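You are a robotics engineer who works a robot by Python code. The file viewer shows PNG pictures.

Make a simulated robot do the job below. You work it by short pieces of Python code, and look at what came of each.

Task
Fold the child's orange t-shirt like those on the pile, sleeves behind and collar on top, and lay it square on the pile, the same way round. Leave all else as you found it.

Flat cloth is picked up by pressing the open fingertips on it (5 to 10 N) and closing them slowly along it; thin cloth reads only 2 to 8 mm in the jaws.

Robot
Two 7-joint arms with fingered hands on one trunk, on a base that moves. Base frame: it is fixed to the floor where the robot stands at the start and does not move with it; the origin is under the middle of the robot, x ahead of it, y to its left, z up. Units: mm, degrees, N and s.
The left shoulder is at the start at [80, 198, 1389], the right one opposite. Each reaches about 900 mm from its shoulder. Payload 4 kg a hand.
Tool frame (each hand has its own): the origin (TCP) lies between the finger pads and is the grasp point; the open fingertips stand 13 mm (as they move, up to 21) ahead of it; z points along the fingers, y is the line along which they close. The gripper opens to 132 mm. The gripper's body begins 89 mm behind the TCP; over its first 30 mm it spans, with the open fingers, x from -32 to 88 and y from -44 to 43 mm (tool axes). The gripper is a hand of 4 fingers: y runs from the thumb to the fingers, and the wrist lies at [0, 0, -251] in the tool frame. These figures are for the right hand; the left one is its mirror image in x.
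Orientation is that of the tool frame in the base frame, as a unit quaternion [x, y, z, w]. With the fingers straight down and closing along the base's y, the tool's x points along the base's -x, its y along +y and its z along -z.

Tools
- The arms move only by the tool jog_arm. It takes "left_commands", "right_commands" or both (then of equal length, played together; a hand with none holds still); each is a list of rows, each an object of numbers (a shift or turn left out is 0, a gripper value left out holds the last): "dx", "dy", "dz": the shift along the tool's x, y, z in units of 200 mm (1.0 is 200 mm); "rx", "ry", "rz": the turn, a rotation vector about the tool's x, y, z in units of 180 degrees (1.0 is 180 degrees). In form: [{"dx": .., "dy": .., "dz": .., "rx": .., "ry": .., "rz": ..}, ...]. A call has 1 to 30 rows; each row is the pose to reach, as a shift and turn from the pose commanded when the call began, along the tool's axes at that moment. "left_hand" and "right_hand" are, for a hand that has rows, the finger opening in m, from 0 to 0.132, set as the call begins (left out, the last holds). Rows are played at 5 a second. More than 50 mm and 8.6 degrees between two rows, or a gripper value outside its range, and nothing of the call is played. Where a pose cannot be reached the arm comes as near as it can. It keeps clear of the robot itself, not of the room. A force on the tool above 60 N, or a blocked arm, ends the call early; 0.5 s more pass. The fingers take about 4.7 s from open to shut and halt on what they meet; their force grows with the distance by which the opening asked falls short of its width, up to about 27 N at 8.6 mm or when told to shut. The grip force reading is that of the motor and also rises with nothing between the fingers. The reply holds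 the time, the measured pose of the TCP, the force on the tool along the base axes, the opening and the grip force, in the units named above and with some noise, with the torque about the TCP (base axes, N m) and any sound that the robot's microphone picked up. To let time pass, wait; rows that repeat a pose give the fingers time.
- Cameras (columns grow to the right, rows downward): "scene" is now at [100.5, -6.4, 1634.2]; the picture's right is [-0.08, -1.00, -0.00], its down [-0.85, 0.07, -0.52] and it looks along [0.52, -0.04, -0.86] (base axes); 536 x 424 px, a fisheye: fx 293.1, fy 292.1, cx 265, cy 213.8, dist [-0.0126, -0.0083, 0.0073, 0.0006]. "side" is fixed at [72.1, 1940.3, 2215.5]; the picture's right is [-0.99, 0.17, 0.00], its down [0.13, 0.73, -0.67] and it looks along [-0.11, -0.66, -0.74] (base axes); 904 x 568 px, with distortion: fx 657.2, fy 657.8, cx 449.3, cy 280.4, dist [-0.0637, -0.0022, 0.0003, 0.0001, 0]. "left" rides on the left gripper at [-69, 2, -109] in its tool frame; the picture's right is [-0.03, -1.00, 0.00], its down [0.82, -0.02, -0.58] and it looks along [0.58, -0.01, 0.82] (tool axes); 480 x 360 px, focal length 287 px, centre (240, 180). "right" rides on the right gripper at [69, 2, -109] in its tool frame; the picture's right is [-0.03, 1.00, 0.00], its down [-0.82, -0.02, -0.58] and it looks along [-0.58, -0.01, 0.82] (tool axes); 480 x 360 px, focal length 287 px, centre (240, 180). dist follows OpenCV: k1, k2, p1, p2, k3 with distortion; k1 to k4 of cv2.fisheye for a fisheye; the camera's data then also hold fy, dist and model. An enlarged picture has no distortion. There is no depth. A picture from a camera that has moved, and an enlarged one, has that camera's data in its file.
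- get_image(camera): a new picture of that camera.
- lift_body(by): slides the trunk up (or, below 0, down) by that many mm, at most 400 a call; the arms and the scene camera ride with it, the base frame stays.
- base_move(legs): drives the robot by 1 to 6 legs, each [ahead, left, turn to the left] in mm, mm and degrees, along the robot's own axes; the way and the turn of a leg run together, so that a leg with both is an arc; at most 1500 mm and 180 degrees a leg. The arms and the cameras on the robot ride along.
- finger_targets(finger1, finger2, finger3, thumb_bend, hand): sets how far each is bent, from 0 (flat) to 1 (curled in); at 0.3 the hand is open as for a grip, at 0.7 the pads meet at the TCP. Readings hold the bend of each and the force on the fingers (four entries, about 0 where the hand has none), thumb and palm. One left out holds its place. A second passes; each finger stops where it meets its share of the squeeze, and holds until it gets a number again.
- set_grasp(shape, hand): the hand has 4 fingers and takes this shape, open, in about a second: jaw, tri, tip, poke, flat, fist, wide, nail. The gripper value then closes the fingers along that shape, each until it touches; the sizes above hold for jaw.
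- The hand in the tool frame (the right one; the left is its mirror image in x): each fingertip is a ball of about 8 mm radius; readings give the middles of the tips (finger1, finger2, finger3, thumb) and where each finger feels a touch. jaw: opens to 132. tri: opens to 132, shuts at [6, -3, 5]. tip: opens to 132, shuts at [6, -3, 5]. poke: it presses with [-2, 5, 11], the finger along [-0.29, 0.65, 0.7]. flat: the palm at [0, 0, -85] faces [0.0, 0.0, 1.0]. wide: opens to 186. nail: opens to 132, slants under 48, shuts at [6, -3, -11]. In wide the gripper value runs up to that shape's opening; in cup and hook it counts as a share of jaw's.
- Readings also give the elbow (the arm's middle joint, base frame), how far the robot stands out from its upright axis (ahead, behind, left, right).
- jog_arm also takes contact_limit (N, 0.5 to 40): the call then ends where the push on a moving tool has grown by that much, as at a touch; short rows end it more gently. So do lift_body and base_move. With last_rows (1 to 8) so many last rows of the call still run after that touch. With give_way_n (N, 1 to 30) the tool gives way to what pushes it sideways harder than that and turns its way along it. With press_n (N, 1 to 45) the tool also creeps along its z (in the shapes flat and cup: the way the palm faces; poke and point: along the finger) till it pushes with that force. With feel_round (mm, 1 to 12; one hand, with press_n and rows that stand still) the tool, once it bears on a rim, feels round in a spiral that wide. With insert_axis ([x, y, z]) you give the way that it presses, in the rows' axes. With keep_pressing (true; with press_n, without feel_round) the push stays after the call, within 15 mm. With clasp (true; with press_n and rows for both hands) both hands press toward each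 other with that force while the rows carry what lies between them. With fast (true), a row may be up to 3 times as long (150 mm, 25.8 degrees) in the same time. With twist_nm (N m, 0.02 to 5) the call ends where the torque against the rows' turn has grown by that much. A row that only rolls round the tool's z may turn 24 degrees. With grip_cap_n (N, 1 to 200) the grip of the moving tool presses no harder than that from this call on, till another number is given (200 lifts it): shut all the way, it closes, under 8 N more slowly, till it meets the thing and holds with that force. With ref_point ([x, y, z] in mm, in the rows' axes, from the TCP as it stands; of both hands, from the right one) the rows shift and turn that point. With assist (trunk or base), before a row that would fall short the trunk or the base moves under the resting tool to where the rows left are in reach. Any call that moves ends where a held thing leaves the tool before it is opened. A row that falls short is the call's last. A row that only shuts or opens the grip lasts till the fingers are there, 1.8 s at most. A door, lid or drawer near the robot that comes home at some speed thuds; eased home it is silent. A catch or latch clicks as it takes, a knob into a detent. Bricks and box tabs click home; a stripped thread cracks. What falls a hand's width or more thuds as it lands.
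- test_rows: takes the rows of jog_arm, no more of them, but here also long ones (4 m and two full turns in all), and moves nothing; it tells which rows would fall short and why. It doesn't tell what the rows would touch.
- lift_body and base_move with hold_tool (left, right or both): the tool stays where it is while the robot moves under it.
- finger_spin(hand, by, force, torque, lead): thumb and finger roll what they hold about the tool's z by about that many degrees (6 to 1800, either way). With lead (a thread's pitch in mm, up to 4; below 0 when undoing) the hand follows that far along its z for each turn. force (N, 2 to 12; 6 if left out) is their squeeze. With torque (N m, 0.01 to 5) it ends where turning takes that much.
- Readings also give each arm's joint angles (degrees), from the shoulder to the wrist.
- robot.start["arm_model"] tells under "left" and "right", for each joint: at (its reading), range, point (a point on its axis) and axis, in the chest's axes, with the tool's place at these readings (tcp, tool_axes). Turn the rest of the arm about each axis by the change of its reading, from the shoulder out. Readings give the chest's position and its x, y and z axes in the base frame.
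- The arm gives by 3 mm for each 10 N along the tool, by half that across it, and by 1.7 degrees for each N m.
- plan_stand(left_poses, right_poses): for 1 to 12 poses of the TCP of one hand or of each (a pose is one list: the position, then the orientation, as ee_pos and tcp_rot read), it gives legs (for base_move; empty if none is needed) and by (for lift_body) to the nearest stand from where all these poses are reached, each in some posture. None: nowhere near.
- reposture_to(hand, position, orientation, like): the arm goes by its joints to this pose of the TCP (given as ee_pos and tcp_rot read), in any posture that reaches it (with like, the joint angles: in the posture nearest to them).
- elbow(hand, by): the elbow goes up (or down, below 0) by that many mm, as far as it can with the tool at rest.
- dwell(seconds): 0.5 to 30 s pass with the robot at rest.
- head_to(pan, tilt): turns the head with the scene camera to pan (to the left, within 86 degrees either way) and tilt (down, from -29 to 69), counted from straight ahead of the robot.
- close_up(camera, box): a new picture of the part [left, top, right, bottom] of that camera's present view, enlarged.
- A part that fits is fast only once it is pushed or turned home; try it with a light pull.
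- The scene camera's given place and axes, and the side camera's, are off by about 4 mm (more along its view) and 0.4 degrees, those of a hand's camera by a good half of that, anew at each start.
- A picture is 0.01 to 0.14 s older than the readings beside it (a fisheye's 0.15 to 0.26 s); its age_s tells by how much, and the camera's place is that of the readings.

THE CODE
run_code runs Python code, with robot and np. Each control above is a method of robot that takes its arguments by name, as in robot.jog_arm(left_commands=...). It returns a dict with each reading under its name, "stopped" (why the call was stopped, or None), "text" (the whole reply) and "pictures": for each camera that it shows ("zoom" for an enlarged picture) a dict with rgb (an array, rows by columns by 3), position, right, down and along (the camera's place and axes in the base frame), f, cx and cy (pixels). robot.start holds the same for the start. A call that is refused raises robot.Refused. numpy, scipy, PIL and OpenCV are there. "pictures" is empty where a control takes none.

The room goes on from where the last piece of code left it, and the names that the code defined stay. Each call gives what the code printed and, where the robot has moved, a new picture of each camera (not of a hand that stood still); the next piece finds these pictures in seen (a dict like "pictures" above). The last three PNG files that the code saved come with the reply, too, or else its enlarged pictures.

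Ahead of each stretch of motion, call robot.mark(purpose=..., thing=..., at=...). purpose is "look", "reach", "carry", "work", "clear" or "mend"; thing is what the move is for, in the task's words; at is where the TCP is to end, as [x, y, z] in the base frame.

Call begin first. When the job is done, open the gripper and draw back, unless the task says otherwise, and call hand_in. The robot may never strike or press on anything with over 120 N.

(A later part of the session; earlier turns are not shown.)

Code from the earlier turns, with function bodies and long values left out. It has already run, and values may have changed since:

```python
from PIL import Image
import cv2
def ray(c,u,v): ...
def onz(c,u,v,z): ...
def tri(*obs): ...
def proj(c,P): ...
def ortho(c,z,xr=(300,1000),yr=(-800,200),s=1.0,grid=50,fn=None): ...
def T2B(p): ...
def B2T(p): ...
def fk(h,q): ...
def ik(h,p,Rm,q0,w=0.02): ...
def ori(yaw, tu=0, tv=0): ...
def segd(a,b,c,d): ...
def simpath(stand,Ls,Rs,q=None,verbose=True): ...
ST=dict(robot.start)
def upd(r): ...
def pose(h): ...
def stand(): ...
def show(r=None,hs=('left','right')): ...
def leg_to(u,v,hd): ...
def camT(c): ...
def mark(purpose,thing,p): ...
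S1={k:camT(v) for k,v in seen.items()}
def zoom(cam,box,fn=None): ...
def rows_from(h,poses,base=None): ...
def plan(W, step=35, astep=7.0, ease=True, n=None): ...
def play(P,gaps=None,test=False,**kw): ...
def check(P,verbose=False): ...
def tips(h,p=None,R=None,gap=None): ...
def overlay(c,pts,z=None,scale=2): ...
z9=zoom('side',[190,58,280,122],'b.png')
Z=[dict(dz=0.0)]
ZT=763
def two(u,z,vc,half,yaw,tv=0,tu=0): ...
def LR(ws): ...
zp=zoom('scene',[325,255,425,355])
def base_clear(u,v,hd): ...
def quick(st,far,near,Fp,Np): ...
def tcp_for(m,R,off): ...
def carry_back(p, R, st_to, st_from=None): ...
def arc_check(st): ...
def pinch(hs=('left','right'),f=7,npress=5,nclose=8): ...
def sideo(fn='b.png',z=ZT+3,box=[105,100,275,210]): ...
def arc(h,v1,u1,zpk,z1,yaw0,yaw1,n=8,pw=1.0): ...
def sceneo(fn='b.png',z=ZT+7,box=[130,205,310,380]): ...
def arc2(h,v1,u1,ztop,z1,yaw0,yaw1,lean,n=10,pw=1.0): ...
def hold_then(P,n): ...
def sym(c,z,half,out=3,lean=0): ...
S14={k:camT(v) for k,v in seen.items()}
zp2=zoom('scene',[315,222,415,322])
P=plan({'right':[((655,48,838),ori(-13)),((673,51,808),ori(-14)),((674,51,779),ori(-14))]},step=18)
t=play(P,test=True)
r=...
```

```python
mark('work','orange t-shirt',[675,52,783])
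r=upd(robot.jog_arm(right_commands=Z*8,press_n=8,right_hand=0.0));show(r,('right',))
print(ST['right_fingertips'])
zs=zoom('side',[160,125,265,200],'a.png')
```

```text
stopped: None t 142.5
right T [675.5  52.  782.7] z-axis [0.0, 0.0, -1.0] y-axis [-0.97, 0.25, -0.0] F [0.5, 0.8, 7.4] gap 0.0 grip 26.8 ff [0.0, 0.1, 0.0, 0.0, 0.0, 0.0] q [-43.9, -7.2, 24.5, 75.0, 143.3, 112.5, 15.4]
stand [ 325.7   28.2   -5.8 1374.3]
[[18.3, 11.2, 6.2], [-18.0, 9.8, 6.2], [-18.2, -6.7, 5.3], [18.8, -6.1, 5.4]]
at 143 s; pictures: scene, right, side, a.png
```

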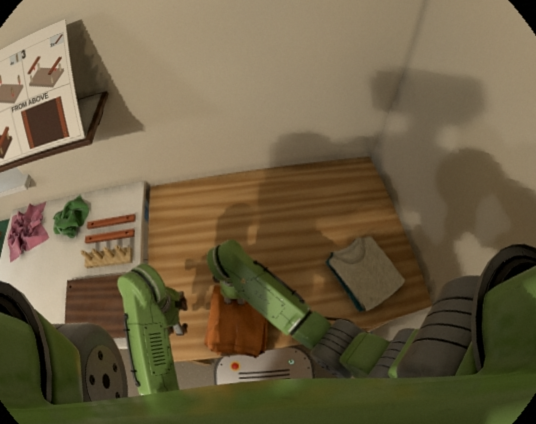

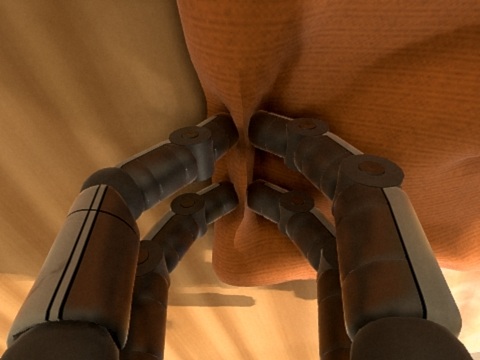

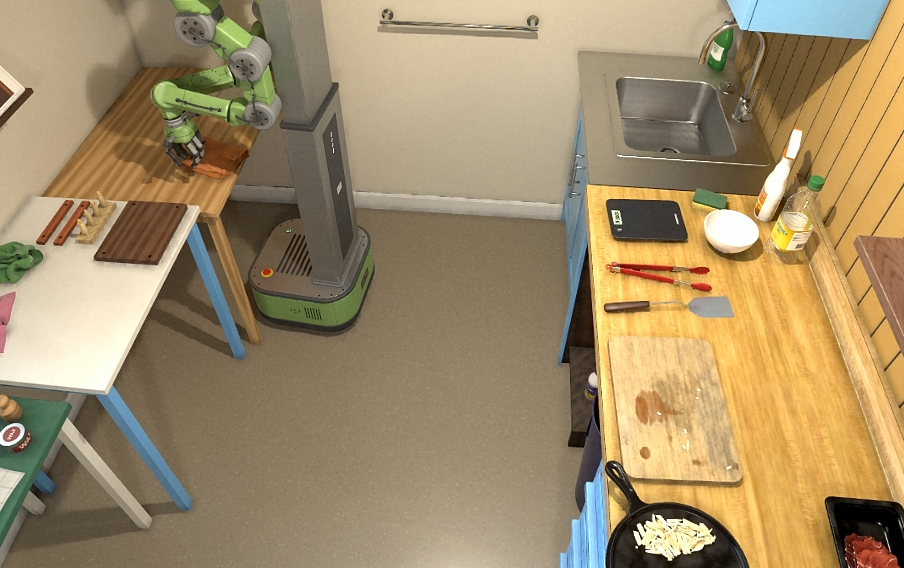

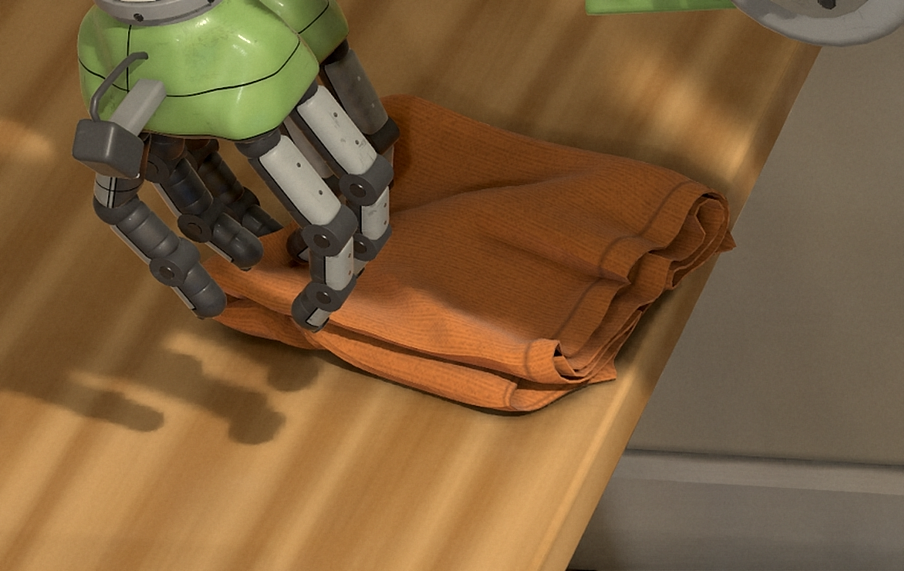

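```python
P=plan({'right':[((677,50,830),ori(-14)),((682,40,890),ori(-13))]},step=14)
mark('carry','orange t-shirt',[682,40,890])
r=play(P);show(r,('right',))
zs=zoom('side',[160,105,275,200],'a.png')
cl=robot.get_image(camera='left')['pictures']['left'];Image.fromarray(cv2.resize(cl['rgb'],None,fx=1.5,fy=1.5)).save('b.png')
```

```text
stopped: None t 145.8
right T [680.8  39.6 888. ] z-axis [-0.0, -0.01, -1.0] y-axis [-0.98, 0.22, -0.0] F [1.8, 1.1, -0.1] gap 0.0 grip 27.1 ff [0.0, 0.0, 0.0, 0.0, 0.1, 0.0] q [-42.2, -14.7, 42.0, 80.7, 126.6, 138.9, -4.1]
stand [ 325.7   28.2   -5.8 1374.3]
at 146 s; pictures: scene, right, side, a.png, b.png
```

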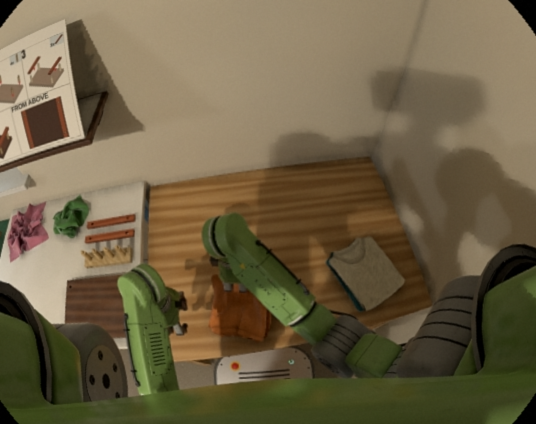

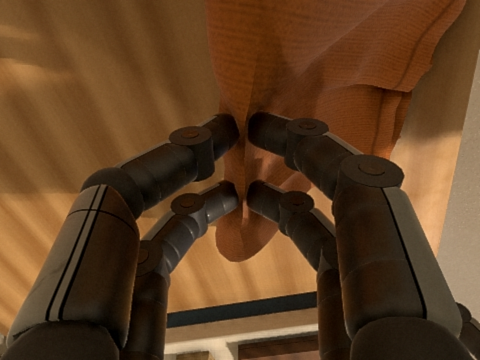

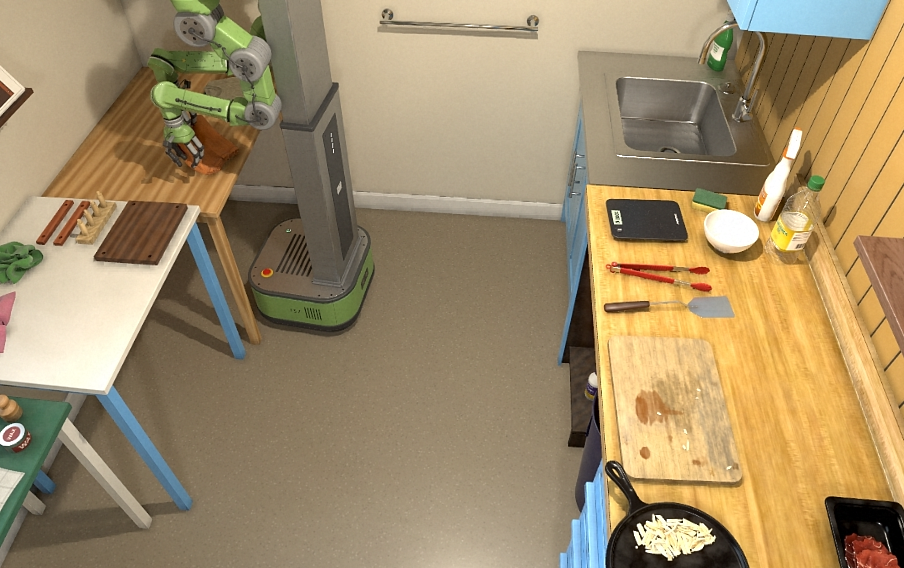

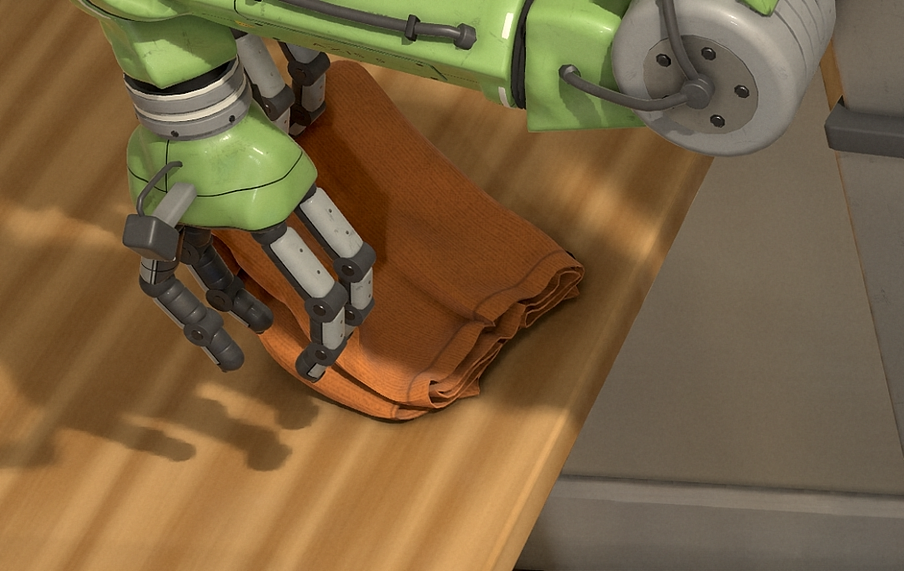

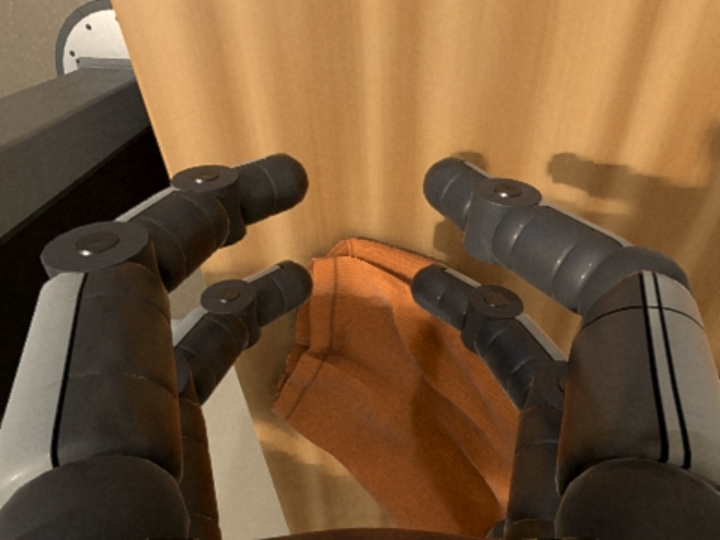

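```python
PY=20.5
p_=np.array([np.cos(np.radians(PY)),np.sin(np.radians(PY)),0]);q_=np.array([-p_[1],p_[0],0]);N_=np.array([565,-395,0.])
def pp(s,z,lean=0,lat=0,dy=0):
    w=-lean*p_;return (N_+s*p_+lat*q_+[0,0,z],ori(PY+dy,tu=w[0],tv=w[1]))
P=plan({'right':[((695,25,965),ori(-11)),((730,-40,1018),ori(-4,tu=-3)),((790,-200,1022),ori(12,tu=-4)),pp(268,1018,lean=4)]},step=20,astep=4)
check(P);t=play(P,test=True);print(t)
if t.startswith('every'):
    mark('carry','orange t-shirt',pp(268,1018)[0])
    r=play(P);show(r,('right',))
    zs=zoom('side',[120,10,280,140],'a.png')
    zb=zoom('scene',[280,150,440,330],'b.png')
```

```text
rows 25 ik err 0.0 clr 92 [  6. -47.  34. 117. 132. 131. -53.] [ 12. -10.  79.  44. 127. 142. -92.]
every row is in reach
right fingertips at the last pose, as now bent (base frame): [[704.0, -518.0, 1010.0], [701.0, -482.0, 1010.0], [718.0, -480.0, 1011.0], [721.0, -516.0, 1011.0]]
stopped: None t 151.7
right T [ 816.  -302.6 1016.6] z-axis [0.07, 0.03, -1.0] y-axis [-0.94, -0.34, -0.07] F [1.1, 2.1, 1.4] gap 0.0 grip 26.9 ff [0.0, 0.1, 0.0, 0.0, 0.0, 0.0] q [11.9, -10.5, 78.9, 44.2, 128.4, 140.6, -91.3]
stand [ 325.7   28.2   -5.8 1378.3]
at 152 s; pictures: scene, right, side, a.png, b.png
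```

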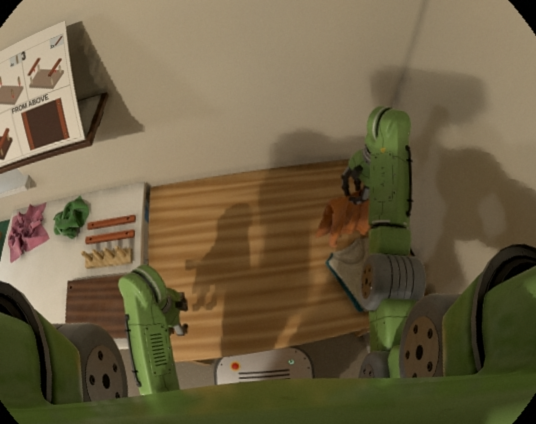

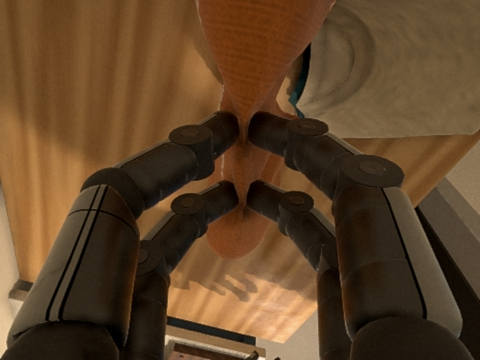

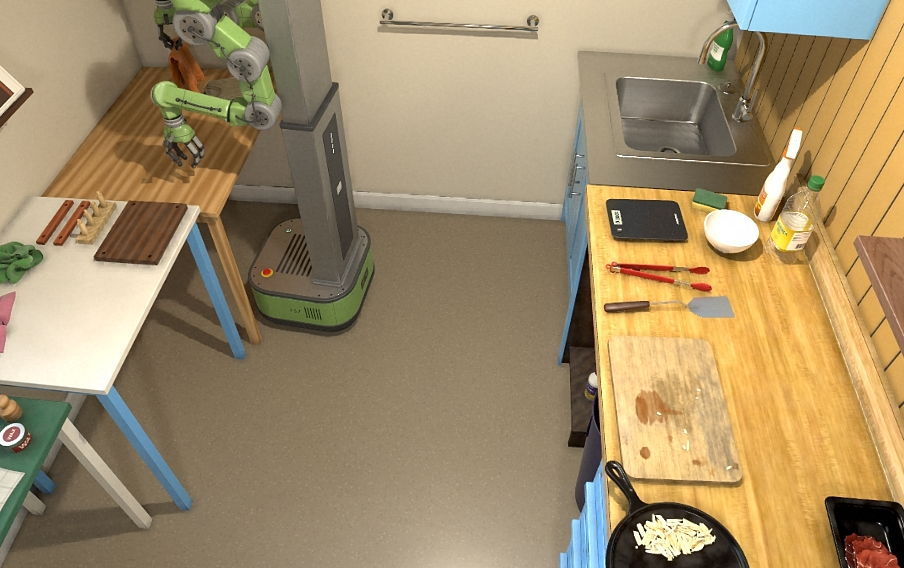

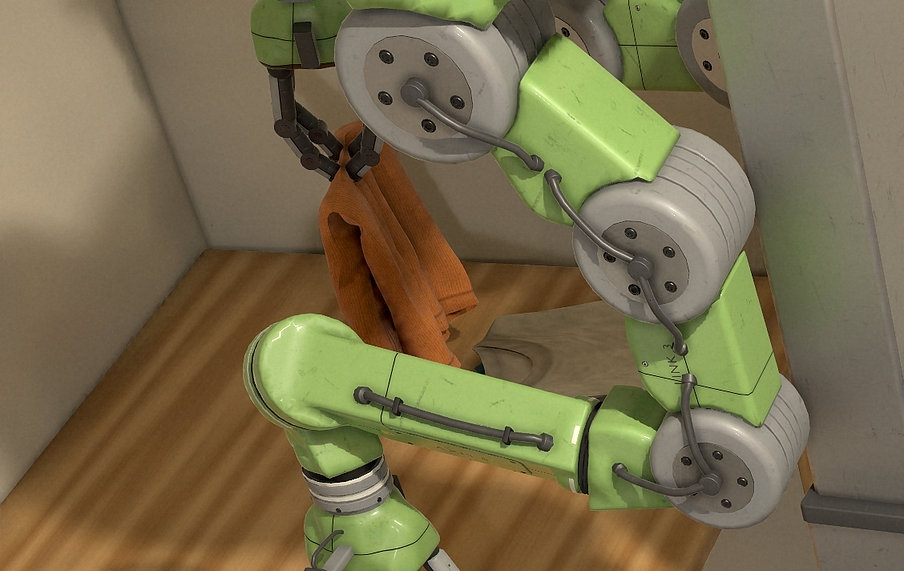

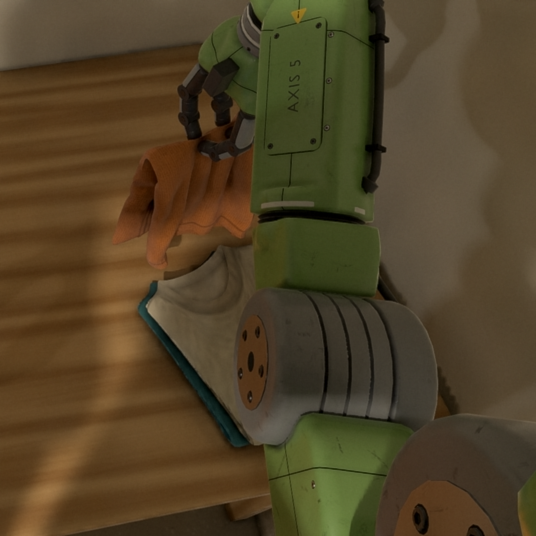

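```python
zb2=zoom('scene',[310,180,380,260],'b.png')
zs2=zoom('side',[160,35,225,100],'a.png')
cl=camT(robot.get_image(camera='left')['pictures']['left'])
zl=zoom('left',[200,280,400,360],'c.png')
print(tri((zs,479,305),(zb,243,237)),tri((zs,460,365),(zb,160,268)))
```

```text
(array([ 767.9, -377.9,  822.5]), [2.3, 2.3]) (array([ 742.8, -260.6,  830.9]), [2.1, 2.1])
at 153 s; pictures: b.png, a.png, c.png
```

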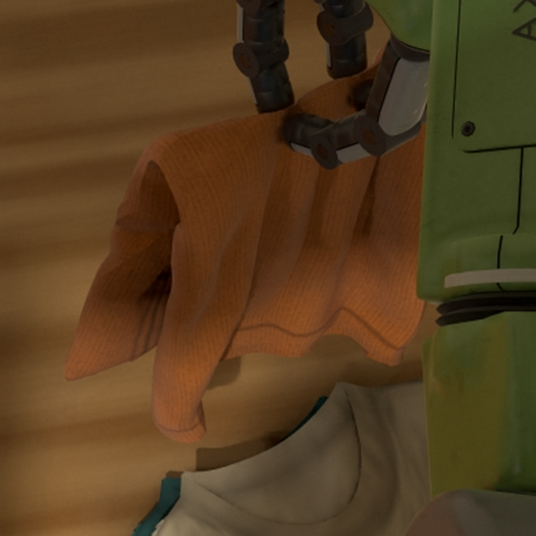

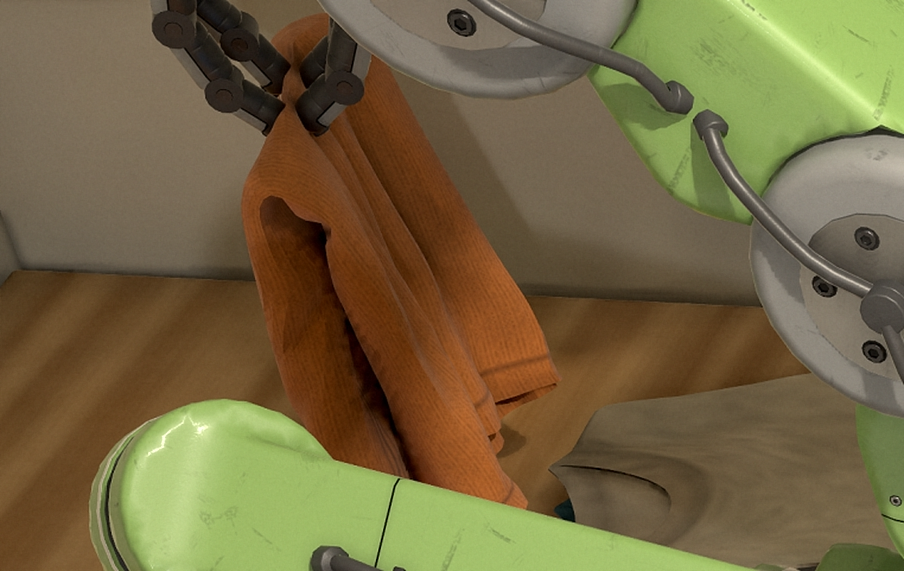

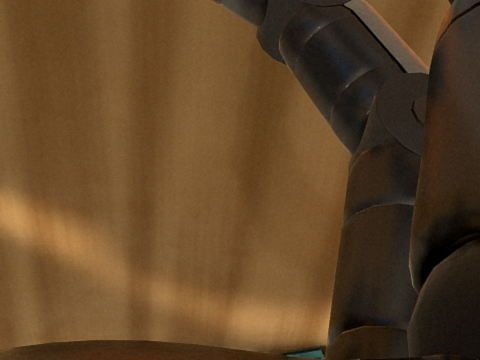

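```python
P=plan({'right':[pp(296,992,lean=4),pp(280,973,lean=4),pp(220,972,lean=6),pp(165,971,lean=10),pp(115,957,lean=15)]},step=14,astep=4)
check(P);t=play(P,test=True);print(t)
Pend=plan({'right':[pp(280,973,lean=4),pp(115,957,lean=15),pp(65,915,lean=21),pp(28,860,lean=27),pp(12,820,lean=30)]},step=25,astep=4);print(play(Pend,test=True))
if t.startswith('every'):
    mark('carry','orange t-shirt',pp(115,957)[0])
    r=play(P);show(r,('right',))
    zs=zoom('side',[160,30,270,120],'a.png')
    zb=zoom('scene',[300,190,430,330],'b.png')
```

```text
rows 19 ik err 0.0 clr 177 [  5. -44.  30. 119. 132. 132. -53.] [  36.  -44.   77.   76.  149.  127. -103.]
every row is in reach
right fingertips at the last pose, as now bent (base frame): [[554.0, -533.0, 949.0], [551.0, -497.0, 949.0], [567.0, -495.0, 953.0], [570.0, -532.0, 953.0]]
right hand would fall short: row 17, 18 (row 17: joint 5 at its end (1 is at the shoulder); short by 15.0 mm and 1.0 degrees; another posture of the arm reaches the last pose; with assist the robot looks for a place from which the rows are in reach)
right fingertips at the last pose, as now bent (base frame): [[453.0, -544.0, 810.0], [450.0, -508.0, 810.0], [465.0, -506.0, 819.0], [468.0, -543.0, 818.0]]
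stopped: None t 157.4
right T [ 672.6 -356.   957.9] z-axis [0.24, 0.09, -0.97] y-axis [-0.9, -0.34, -0.26] F [1.8, 1.6, 2.1] gap 0.0 grip 27.1 ff [0.0, 0.0, 0.1, 0.0, 0.0, 0.0] q [35.5, -40.2, 70.1, 82.2, 145.1, 131.8, -106.0]
stand [ 325.7   28.2   -5.8 1375.5]
at 158 s; pictures: scene, right, side, a.png, b.png
```

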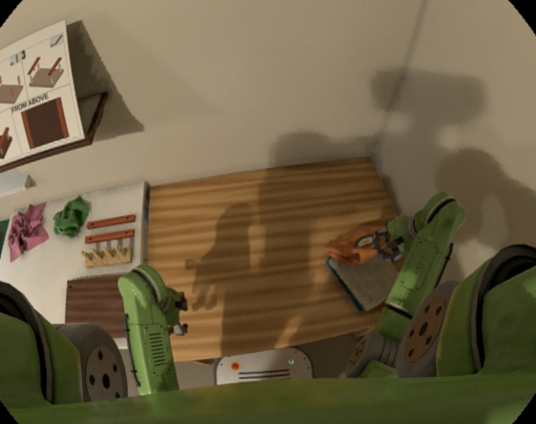

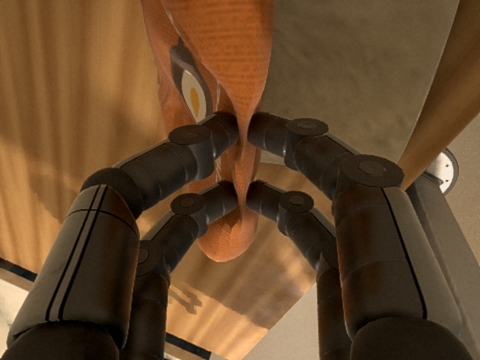

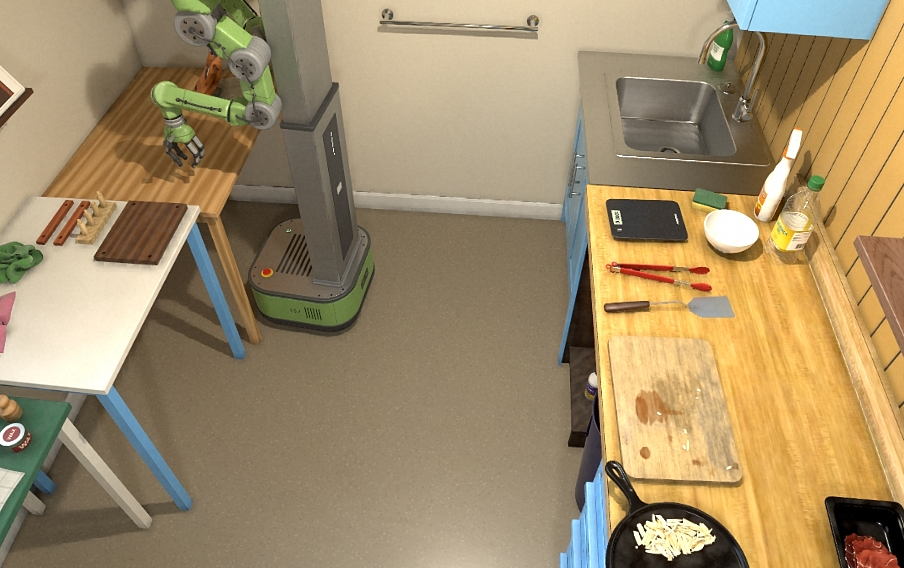

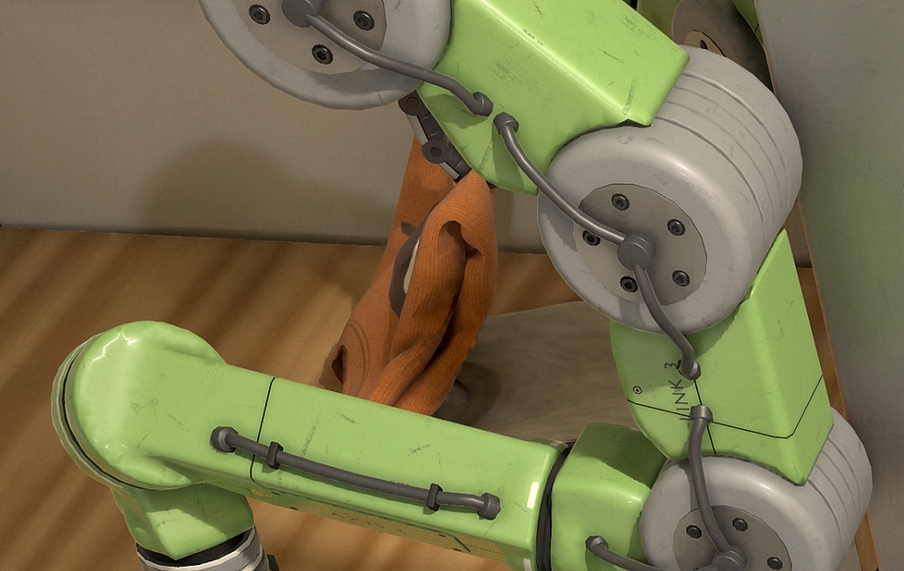

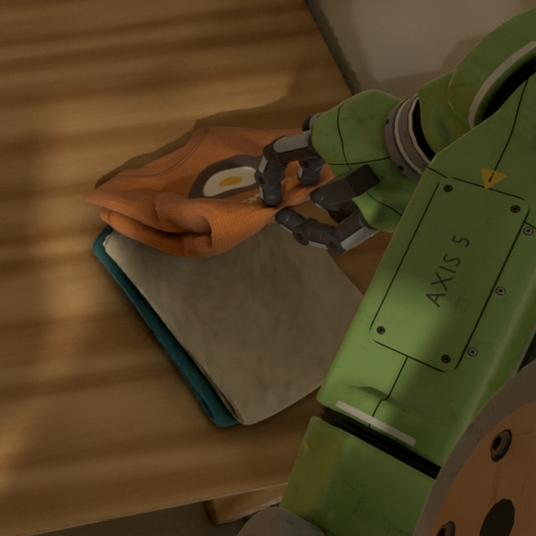

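```python
for Lf in (24,21,18,14):
    P=plan({'right':[pp(66,915,lean=15+(Lf-15)*.4),pp(30,860,lean=15+(Lf-15)*.8),pp(14,824,lean=Lf)]},step=13,astep=4)
    t=play(P,test=True);print(Lf,t[:150])
    if t.startswith('every'): break
check(P)
if t.startswith('every'):
    mark('carry','orange t-shirt',pp(14,824)[0])
    r=play(P);show(r,('right',))
    zs=zoom('side',[170,45,280,125],'a.png')
    zb=zoom('scene',[305,212,425,332])
    ortho(zb,800,xr=(490,850),yr=(-560,-190),s=2.3,grid=20,fn='b.png');
```

```text
24 every row is in reach
right fingertips at the last pose, as now bent (base frame): [[455.0, -541.0, 813.0], [453.0, -505.0, 815.0], [468.0, -504.0, 82
rows 16 ik err 0.8 clr 155 [  5. -46.  33. 117. 132. 132. -53.] [  63.   -7.  -11.  118.  162.  122. -127.]
stopped: None t 161.9
right T [ 578.2 -389.7  824.1] z-axis [0.38, 0.14, -0.91] y-axis [-0.86, -0.32, -0.4] F [4.2, 1.5, 3.5] gap 0.0 grip 26.9 ff [0.0, 0.1, 0.1, 0.0, 0.0, 0.1] q [62.5, -29.0, 30.6, 94.6, 164.8, 117.0, -125.7]
stand [ 325.7   28.2   -5.8 1370.8]
at 163 s; pictures: scene, right, side, a.png, b.png
```

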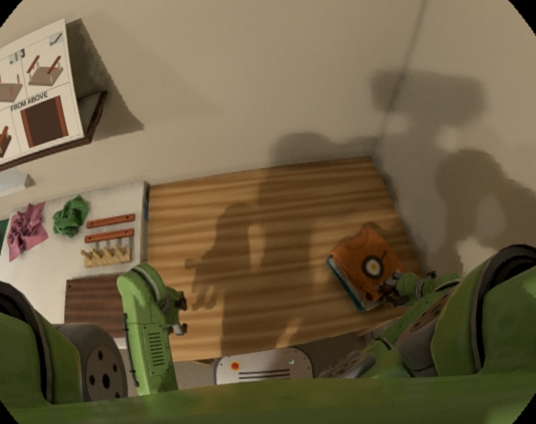

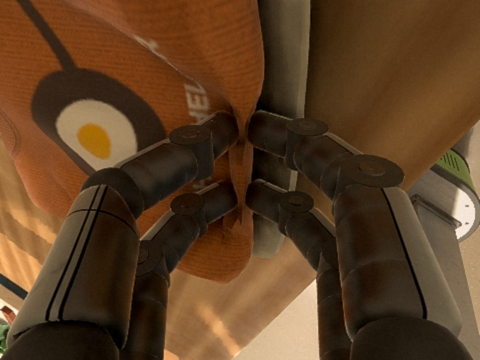

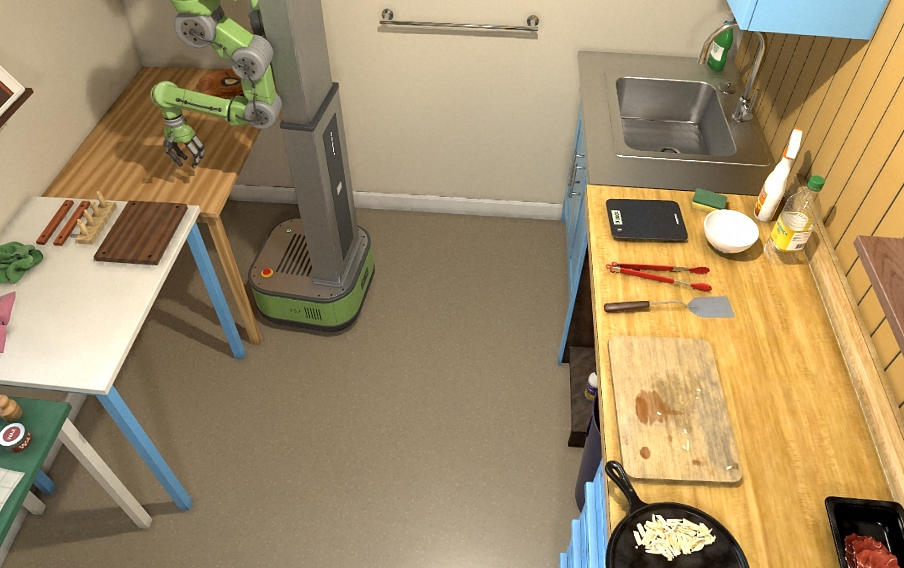

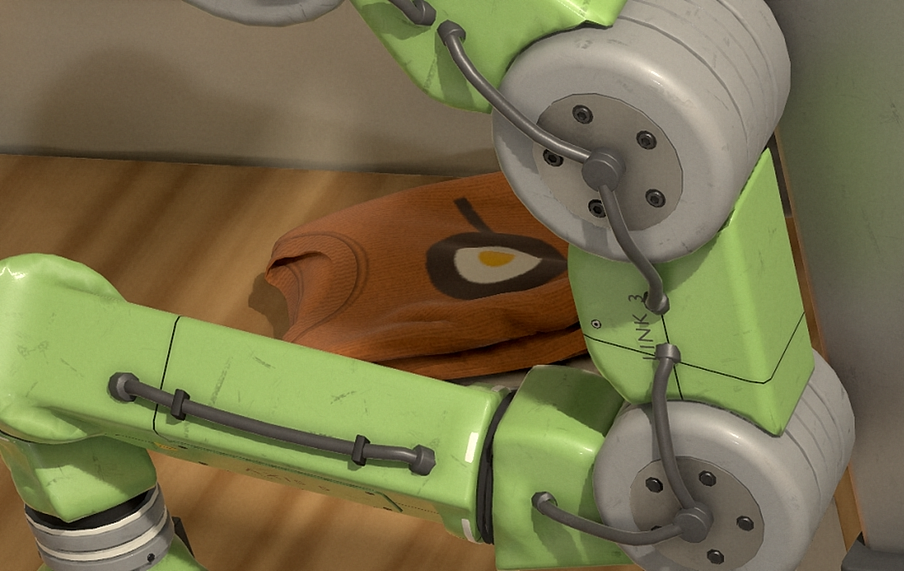

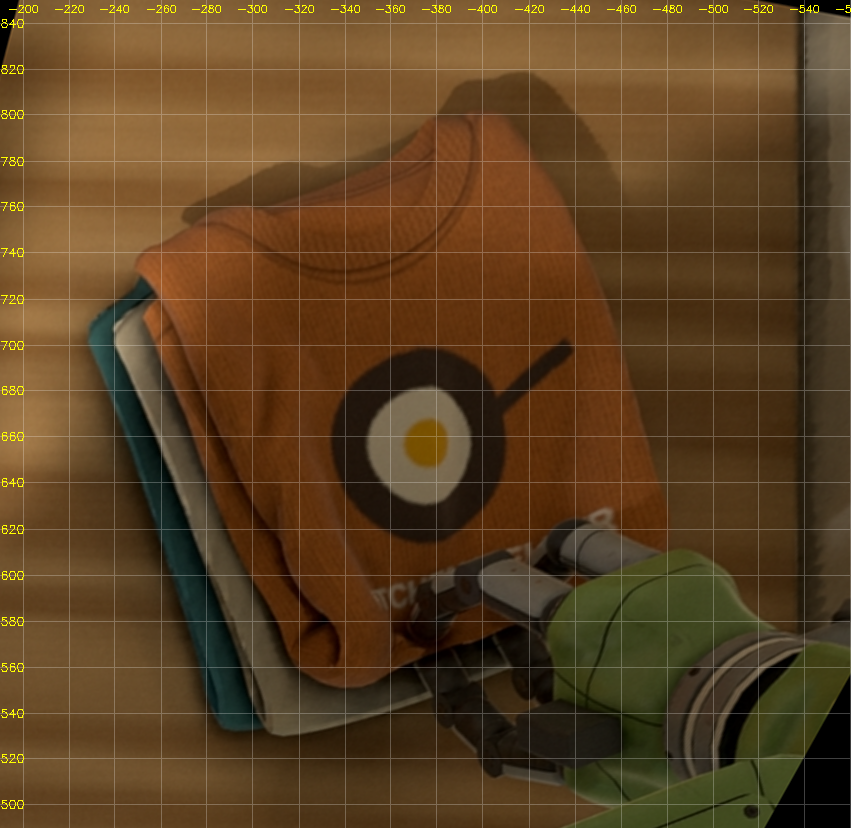

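```python
S15={k:camT(v) for k,v in seen.items()}
def sl(P): d=np.array(P,float)-N_;return np.array([d@p_,d@q_,P[2]])
def o2(c,u,v,z): return (c,)+tuple(proj(c,[u,v,z])[0])
y,e=tri((zs,491,258),(S15['right'],94,141),o2(zb,657,-375,800));print('yolk',y,sl(y),e)
y,e=tri((zs,268,266),o2(zb,800,-384,800));print('collarR',y,sl(y),e)
for n,pt in dict(pileNL=(531,-308,800),pileFL=(706,-240,800)).items(): print(n,sl(onz(*o2(zb,*pt),789)+[9,0,0]))
for n,pt in dict(lowNL=(566,-315,800),lowFL=(712,-253,800)).items(): print(n,sl(onz(*o2(zb,*pt),795)+[9,0,0]))
for n,pt in dict(topFL=(735,-249,800),topML=(640,-302,800),topR=(640,-477,800),topR2=(750,-442,800)).items(): print(n,sl(onz(*o2(zb,*pt),808)+[9,0,0]))
for n,p in dict(fold=(226,284),fold2=(262,60),pile=(306,40),pile2=(283,235),pileL=(265,258)).items(): print(n,sl(onz(S15['right'],*p,805 if 'fold' in n else 785)))
zr=zoom('right',[120,150,330,320],'c.png')
```

```text
yolk [ 653.1 -359.9  829. ] [ 94.8   2.  829. ] [3.4, 2.1, 4.6]
collarR [ 803.  -383.4  800. ] [226.9 -72.5 800. ] [2.9, 2.9]
pileNL [  6.9  85.6 789. ]
pileFL [197.2  88.1 789. ]
lowNL [ 37.5  69.2 795. ]
lowFL [197.   76.2 795. ]
topFL [216.8  77.5 808. ]
topML [110.4  61.3 808. ]
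topR [  49.7 -101.   808. ]
topR2 [ 163.8 -106.7  808. ]
fold [ 38.2 127.7 805. ]
fold2 [ 11.6 -39.6 805. ]
pile [ -1.4 -44.4 785. ]
pile2 [  1.3  78.  785. ]
pileL [ 13.7 107.8 785. ]
at 165 s; pictures: c.png
```

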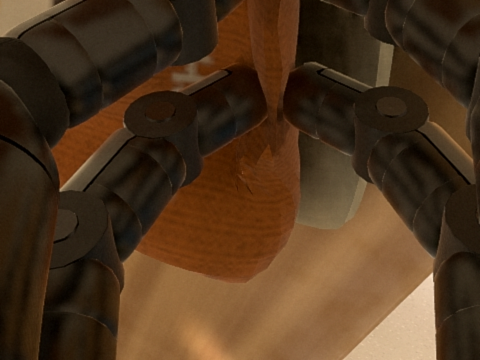

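```python
P=plan({'right':[pp(5,824,lean=22,lat=7,dy=1),pp(-4,819,lean=20,lat=10,dy=2)]},step=6,astep=4)
t=play(P,test=True);print(t[:200])
if t.startswith('every'):
    mark('carry','orange t-shirt',pp(-4,819,lat=10)[0])
    r=play(P);show(r,('right',))
    zs=zoom('side',[170,45,280,125],'a.png')
    zb=zoom('scene',[305,212,425,332])
    ortho(zb,800,xr=(490,850),yr=(-560,-190),s=2.3,grid=20,fn='b.png');
```

```text
every row is in reach
right fingertips at the last pose, as now bent (base frame): [[436.0, -534.0, 809.0], [433.0, -498.0, 810.0], [448.0, -496.0, 815.0], [452.0, -533.0, 815.0]]
stopped: None t 168.6
right T [ 559.1 -386.7  821.6] z-axis [0.33, 0.13, -0.94] y-axis [-0.87, -0.36, -0.35] F [8.3, -0.1, 10.6] gap 0.0 grip 26.8 ff [0.0, 0.1, 0.1, 0.0, 0.0, 0.0] q [63.3, -29.7, 29.1, 98.1, 159.9, 119.8, -129.6]
stand [ 325.7   28.2   -5.8 1367.1]
at 169 s; pictures: scene, right, side, a.png, b.png
```

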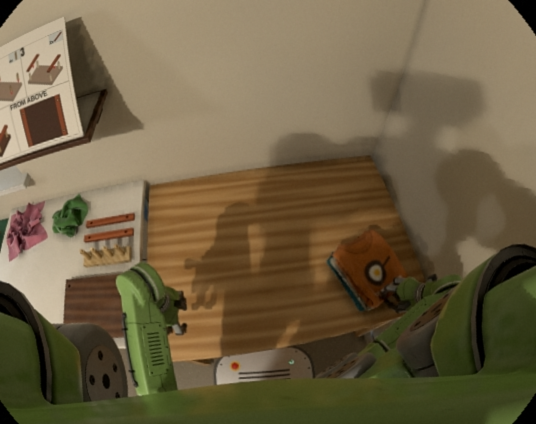

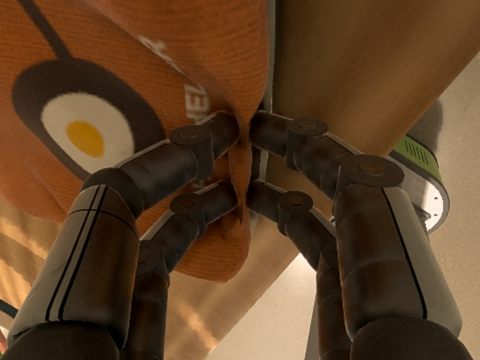

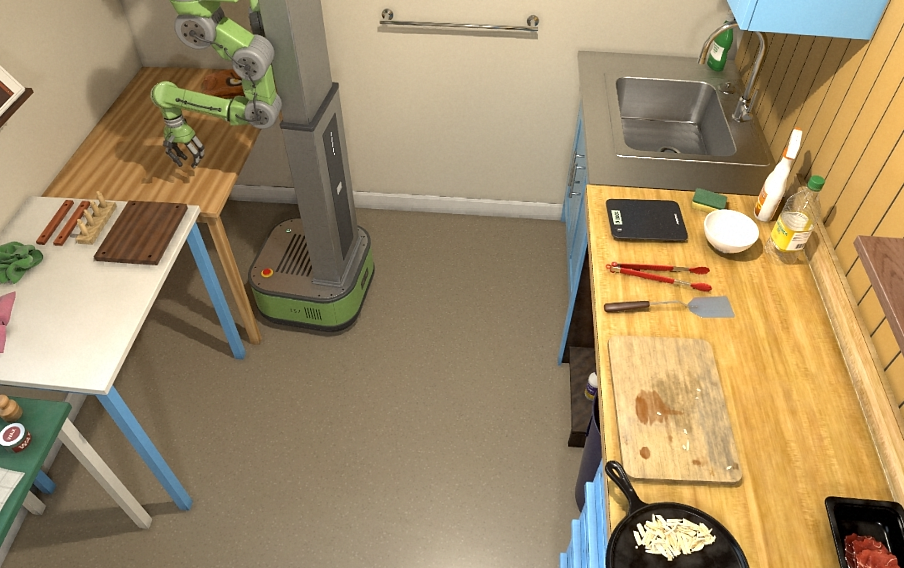

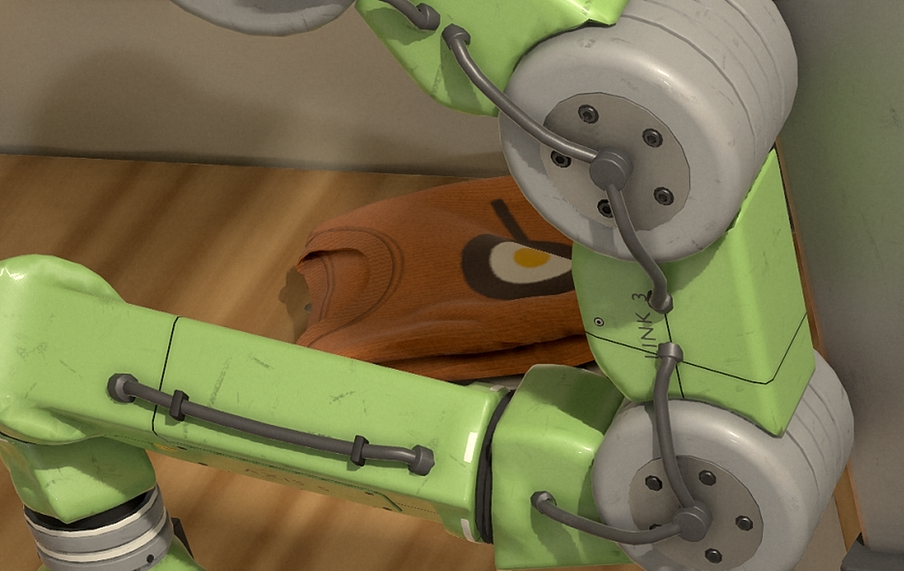

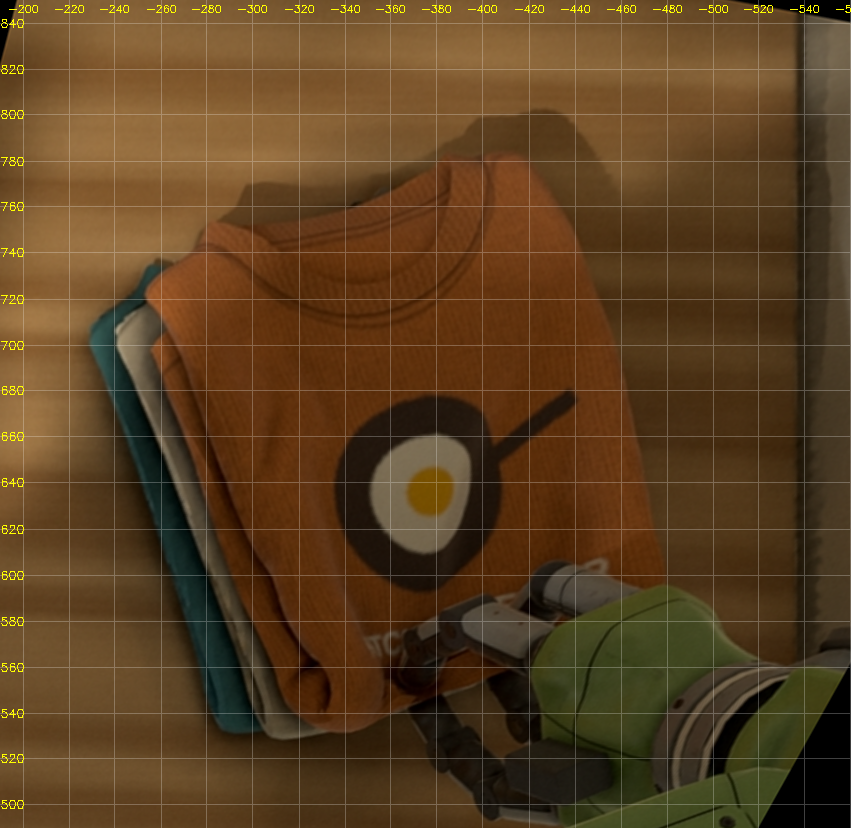

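```python
p0,R0=pose('right')
P=plan({'right':[pp(-8,832,lean=16,lat=10,dy=2),pp(-16,855,lean=8,lat=8),pp(-18,890,lean=0,lat=5)]},step=12,astep=4)
P={'right':[(p0+[0,0,2],R0),(p0+[0,0,4],R0),(p0+[0,0,5],R0)]+P['right'][1:]}
t=play(P,test=True);print(t[:200])
if t.startswith('every'):
    mark('clear','orange t-shirt',pp(-18,890,lat=5)[0])
    r=play(P,gaps={'right':34});show(r,('right',))
    zs=zoom('side',[170,45,280,125],'a.png')
    zb=zoom('scene',[305,212,425,332])
    ortho(zb,810,xr=(490,850),yr=(-560,-190),s=2.3,grid=20,fn='b.png');
```

```text
every row is in reach
right fingertips at the last pose, as now bent (base frame): [[418.0, -541.0, 881.0], [416.0, -505.0, 882.0], [432.0, -503.0, 881.0], [435.0, -540.0, 881.0]]
stopped: None t 173.2
right T [ 544.9 -395.9  886.5] z-axis [-0.01, 0.0, -1.0] y-axis [-0.94, -0.35, 0.01] F [1.2, 1.8, 2.2] gap 33.9 grip 0.0 ff [0.1, 0.1, 0.1, 0.0, 0.1, 0.1] q [47.6, -34.3, 45.3, 98.5, 124.5, 141.7, -129.3]
stand [ 325.7   28.2   -5.8 1367. ]
at 173 s; pictures: scene, right, side, a.png, b.png
```

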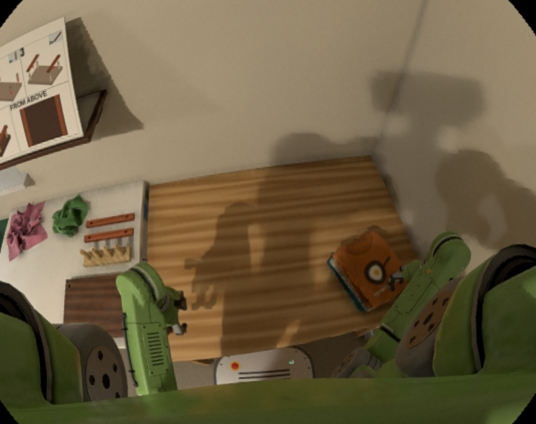

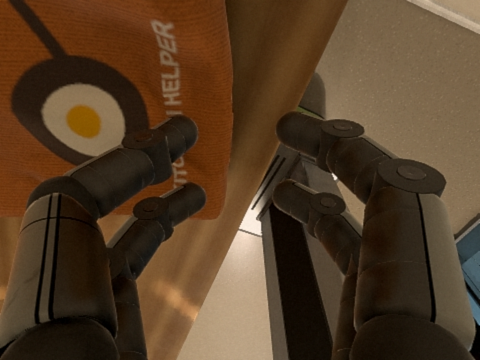

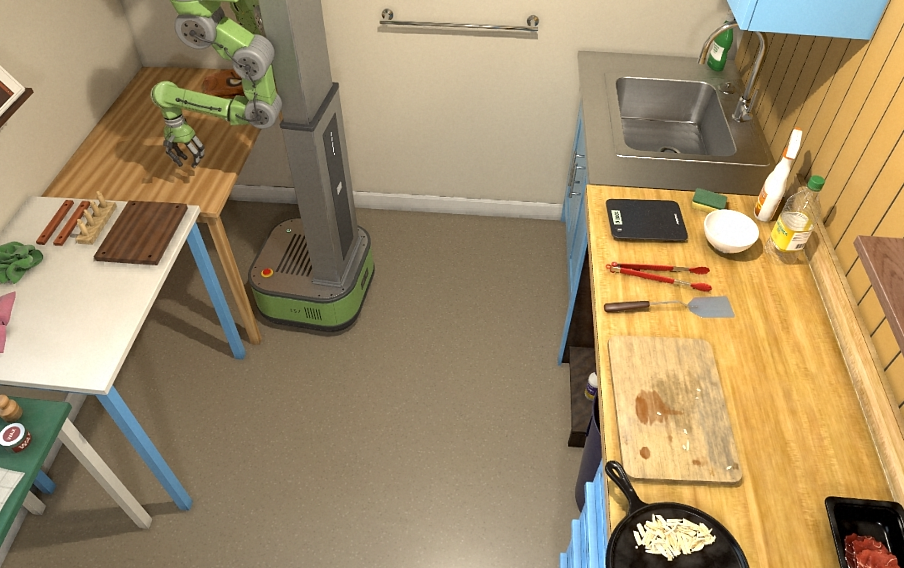

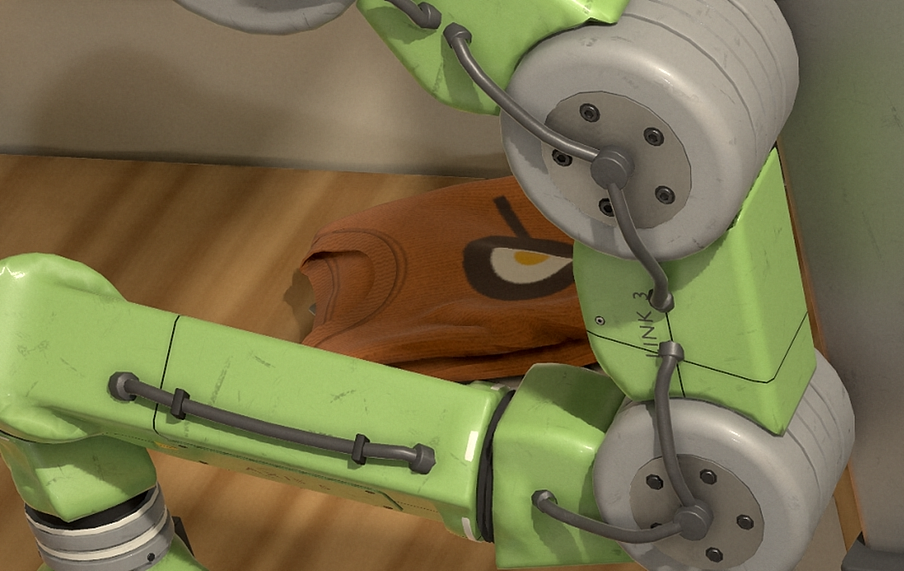

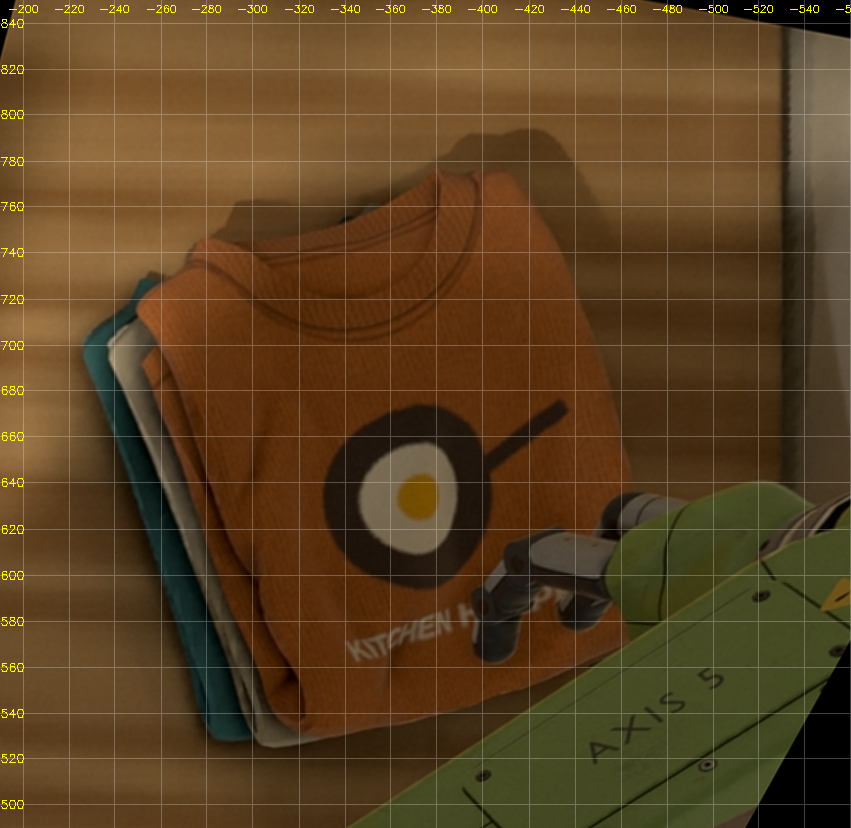

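```python
S16={k:camT(v) for k,v in seen.items()}
y,e=tri((zs,529,258),(S16['right'],85,120));print('yolk side+hand',sl(y),e)
y,e=tri((S16['right'],85,120),o2(zb,634,-372,810));print('yolk hand+scene',sl(y),e)
y,e=tri((zs,529,258),o2(zb,634,-372,810));print('yolk side+scene',sl(y),e)
y,e=tri((zs,499,197),o2(zb,673,-436,810));print('handle',sl(y),e)
y,e=tri((zs,405,265),o2(zb,703,-345,810));print('neck',sl(y),e)
y,e=tri((zs,301,268),o2(zb,776,-381,810));print('collarR',sl(y),e)
for n,p in dict(fold0=(224,5),fold1=(233,120),foldL=(221,215),left=(20,216),left2=(100,215)).items(): print(n,sl(onz(S16['right'],*p,806)))
for n,pt,z in [('topFL',(718,-249),805),('topNL',(532,-322),805),('topR1',(640,-464),812),('topR2',(740,-432),808),('shR',(775,-408),803),('collarL',(745,-279),803),('collarR',(776,-381),803),('lowFL',(692,-252),795),('lowNL',(545,-305),796),('pileFL',(700,-237),789),('pileNL',(527,-305),789)]:
    print(n,sl(onz(*o2(zb,pt[0],pt[1],810),z)+[9,0,0]))
zc=zoom('scene',[320,220,410,315],'c.png')
```

```text
yolk side+hand [ 77.    8.2 828. ] [0.2, 0.2]
yolk hand+scene [ 73.    7.5 831.3] [2.3, 2.3]
yolk side+scene [ 74.2   6.6 826.9] [2.8, 2.8]
handle [ 87.6 -64.7 828.3] [2.5, 2.5]
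neck [143.5  12.8 836.6] [1.2, 1.2]
collarR [208.5 -68.5 798.1] [3.0, 3.0]
fold0 [-11.8 -49.  806. ]
fold1 [-14.   20.6 806. ]
foldL [  0.3 110.4 806. ]
left [178.2 105.8 806. ]
left2 [107.3 106.9 806. ]
topFL [204.1  77.8 805. ]
topNL [  3.   74.6 805. ]
topR1 [ 54.5 -92.8 812. ]
topR2 [ 159.8 -100.4  808. ]
shR [202.2 -93.4 803. ]
collarL [219.5  39.1 803. ]
collarR [212.7 -68.2 803. ]
lowFL [180.5  79.9 795. ]
lowNL [ 21.3  82.2 796. ]
pileFL [194.8  88.9 789. ]
pileNL [  4.1  85.7 789. ]
at 173 s; pictures: c.png
```

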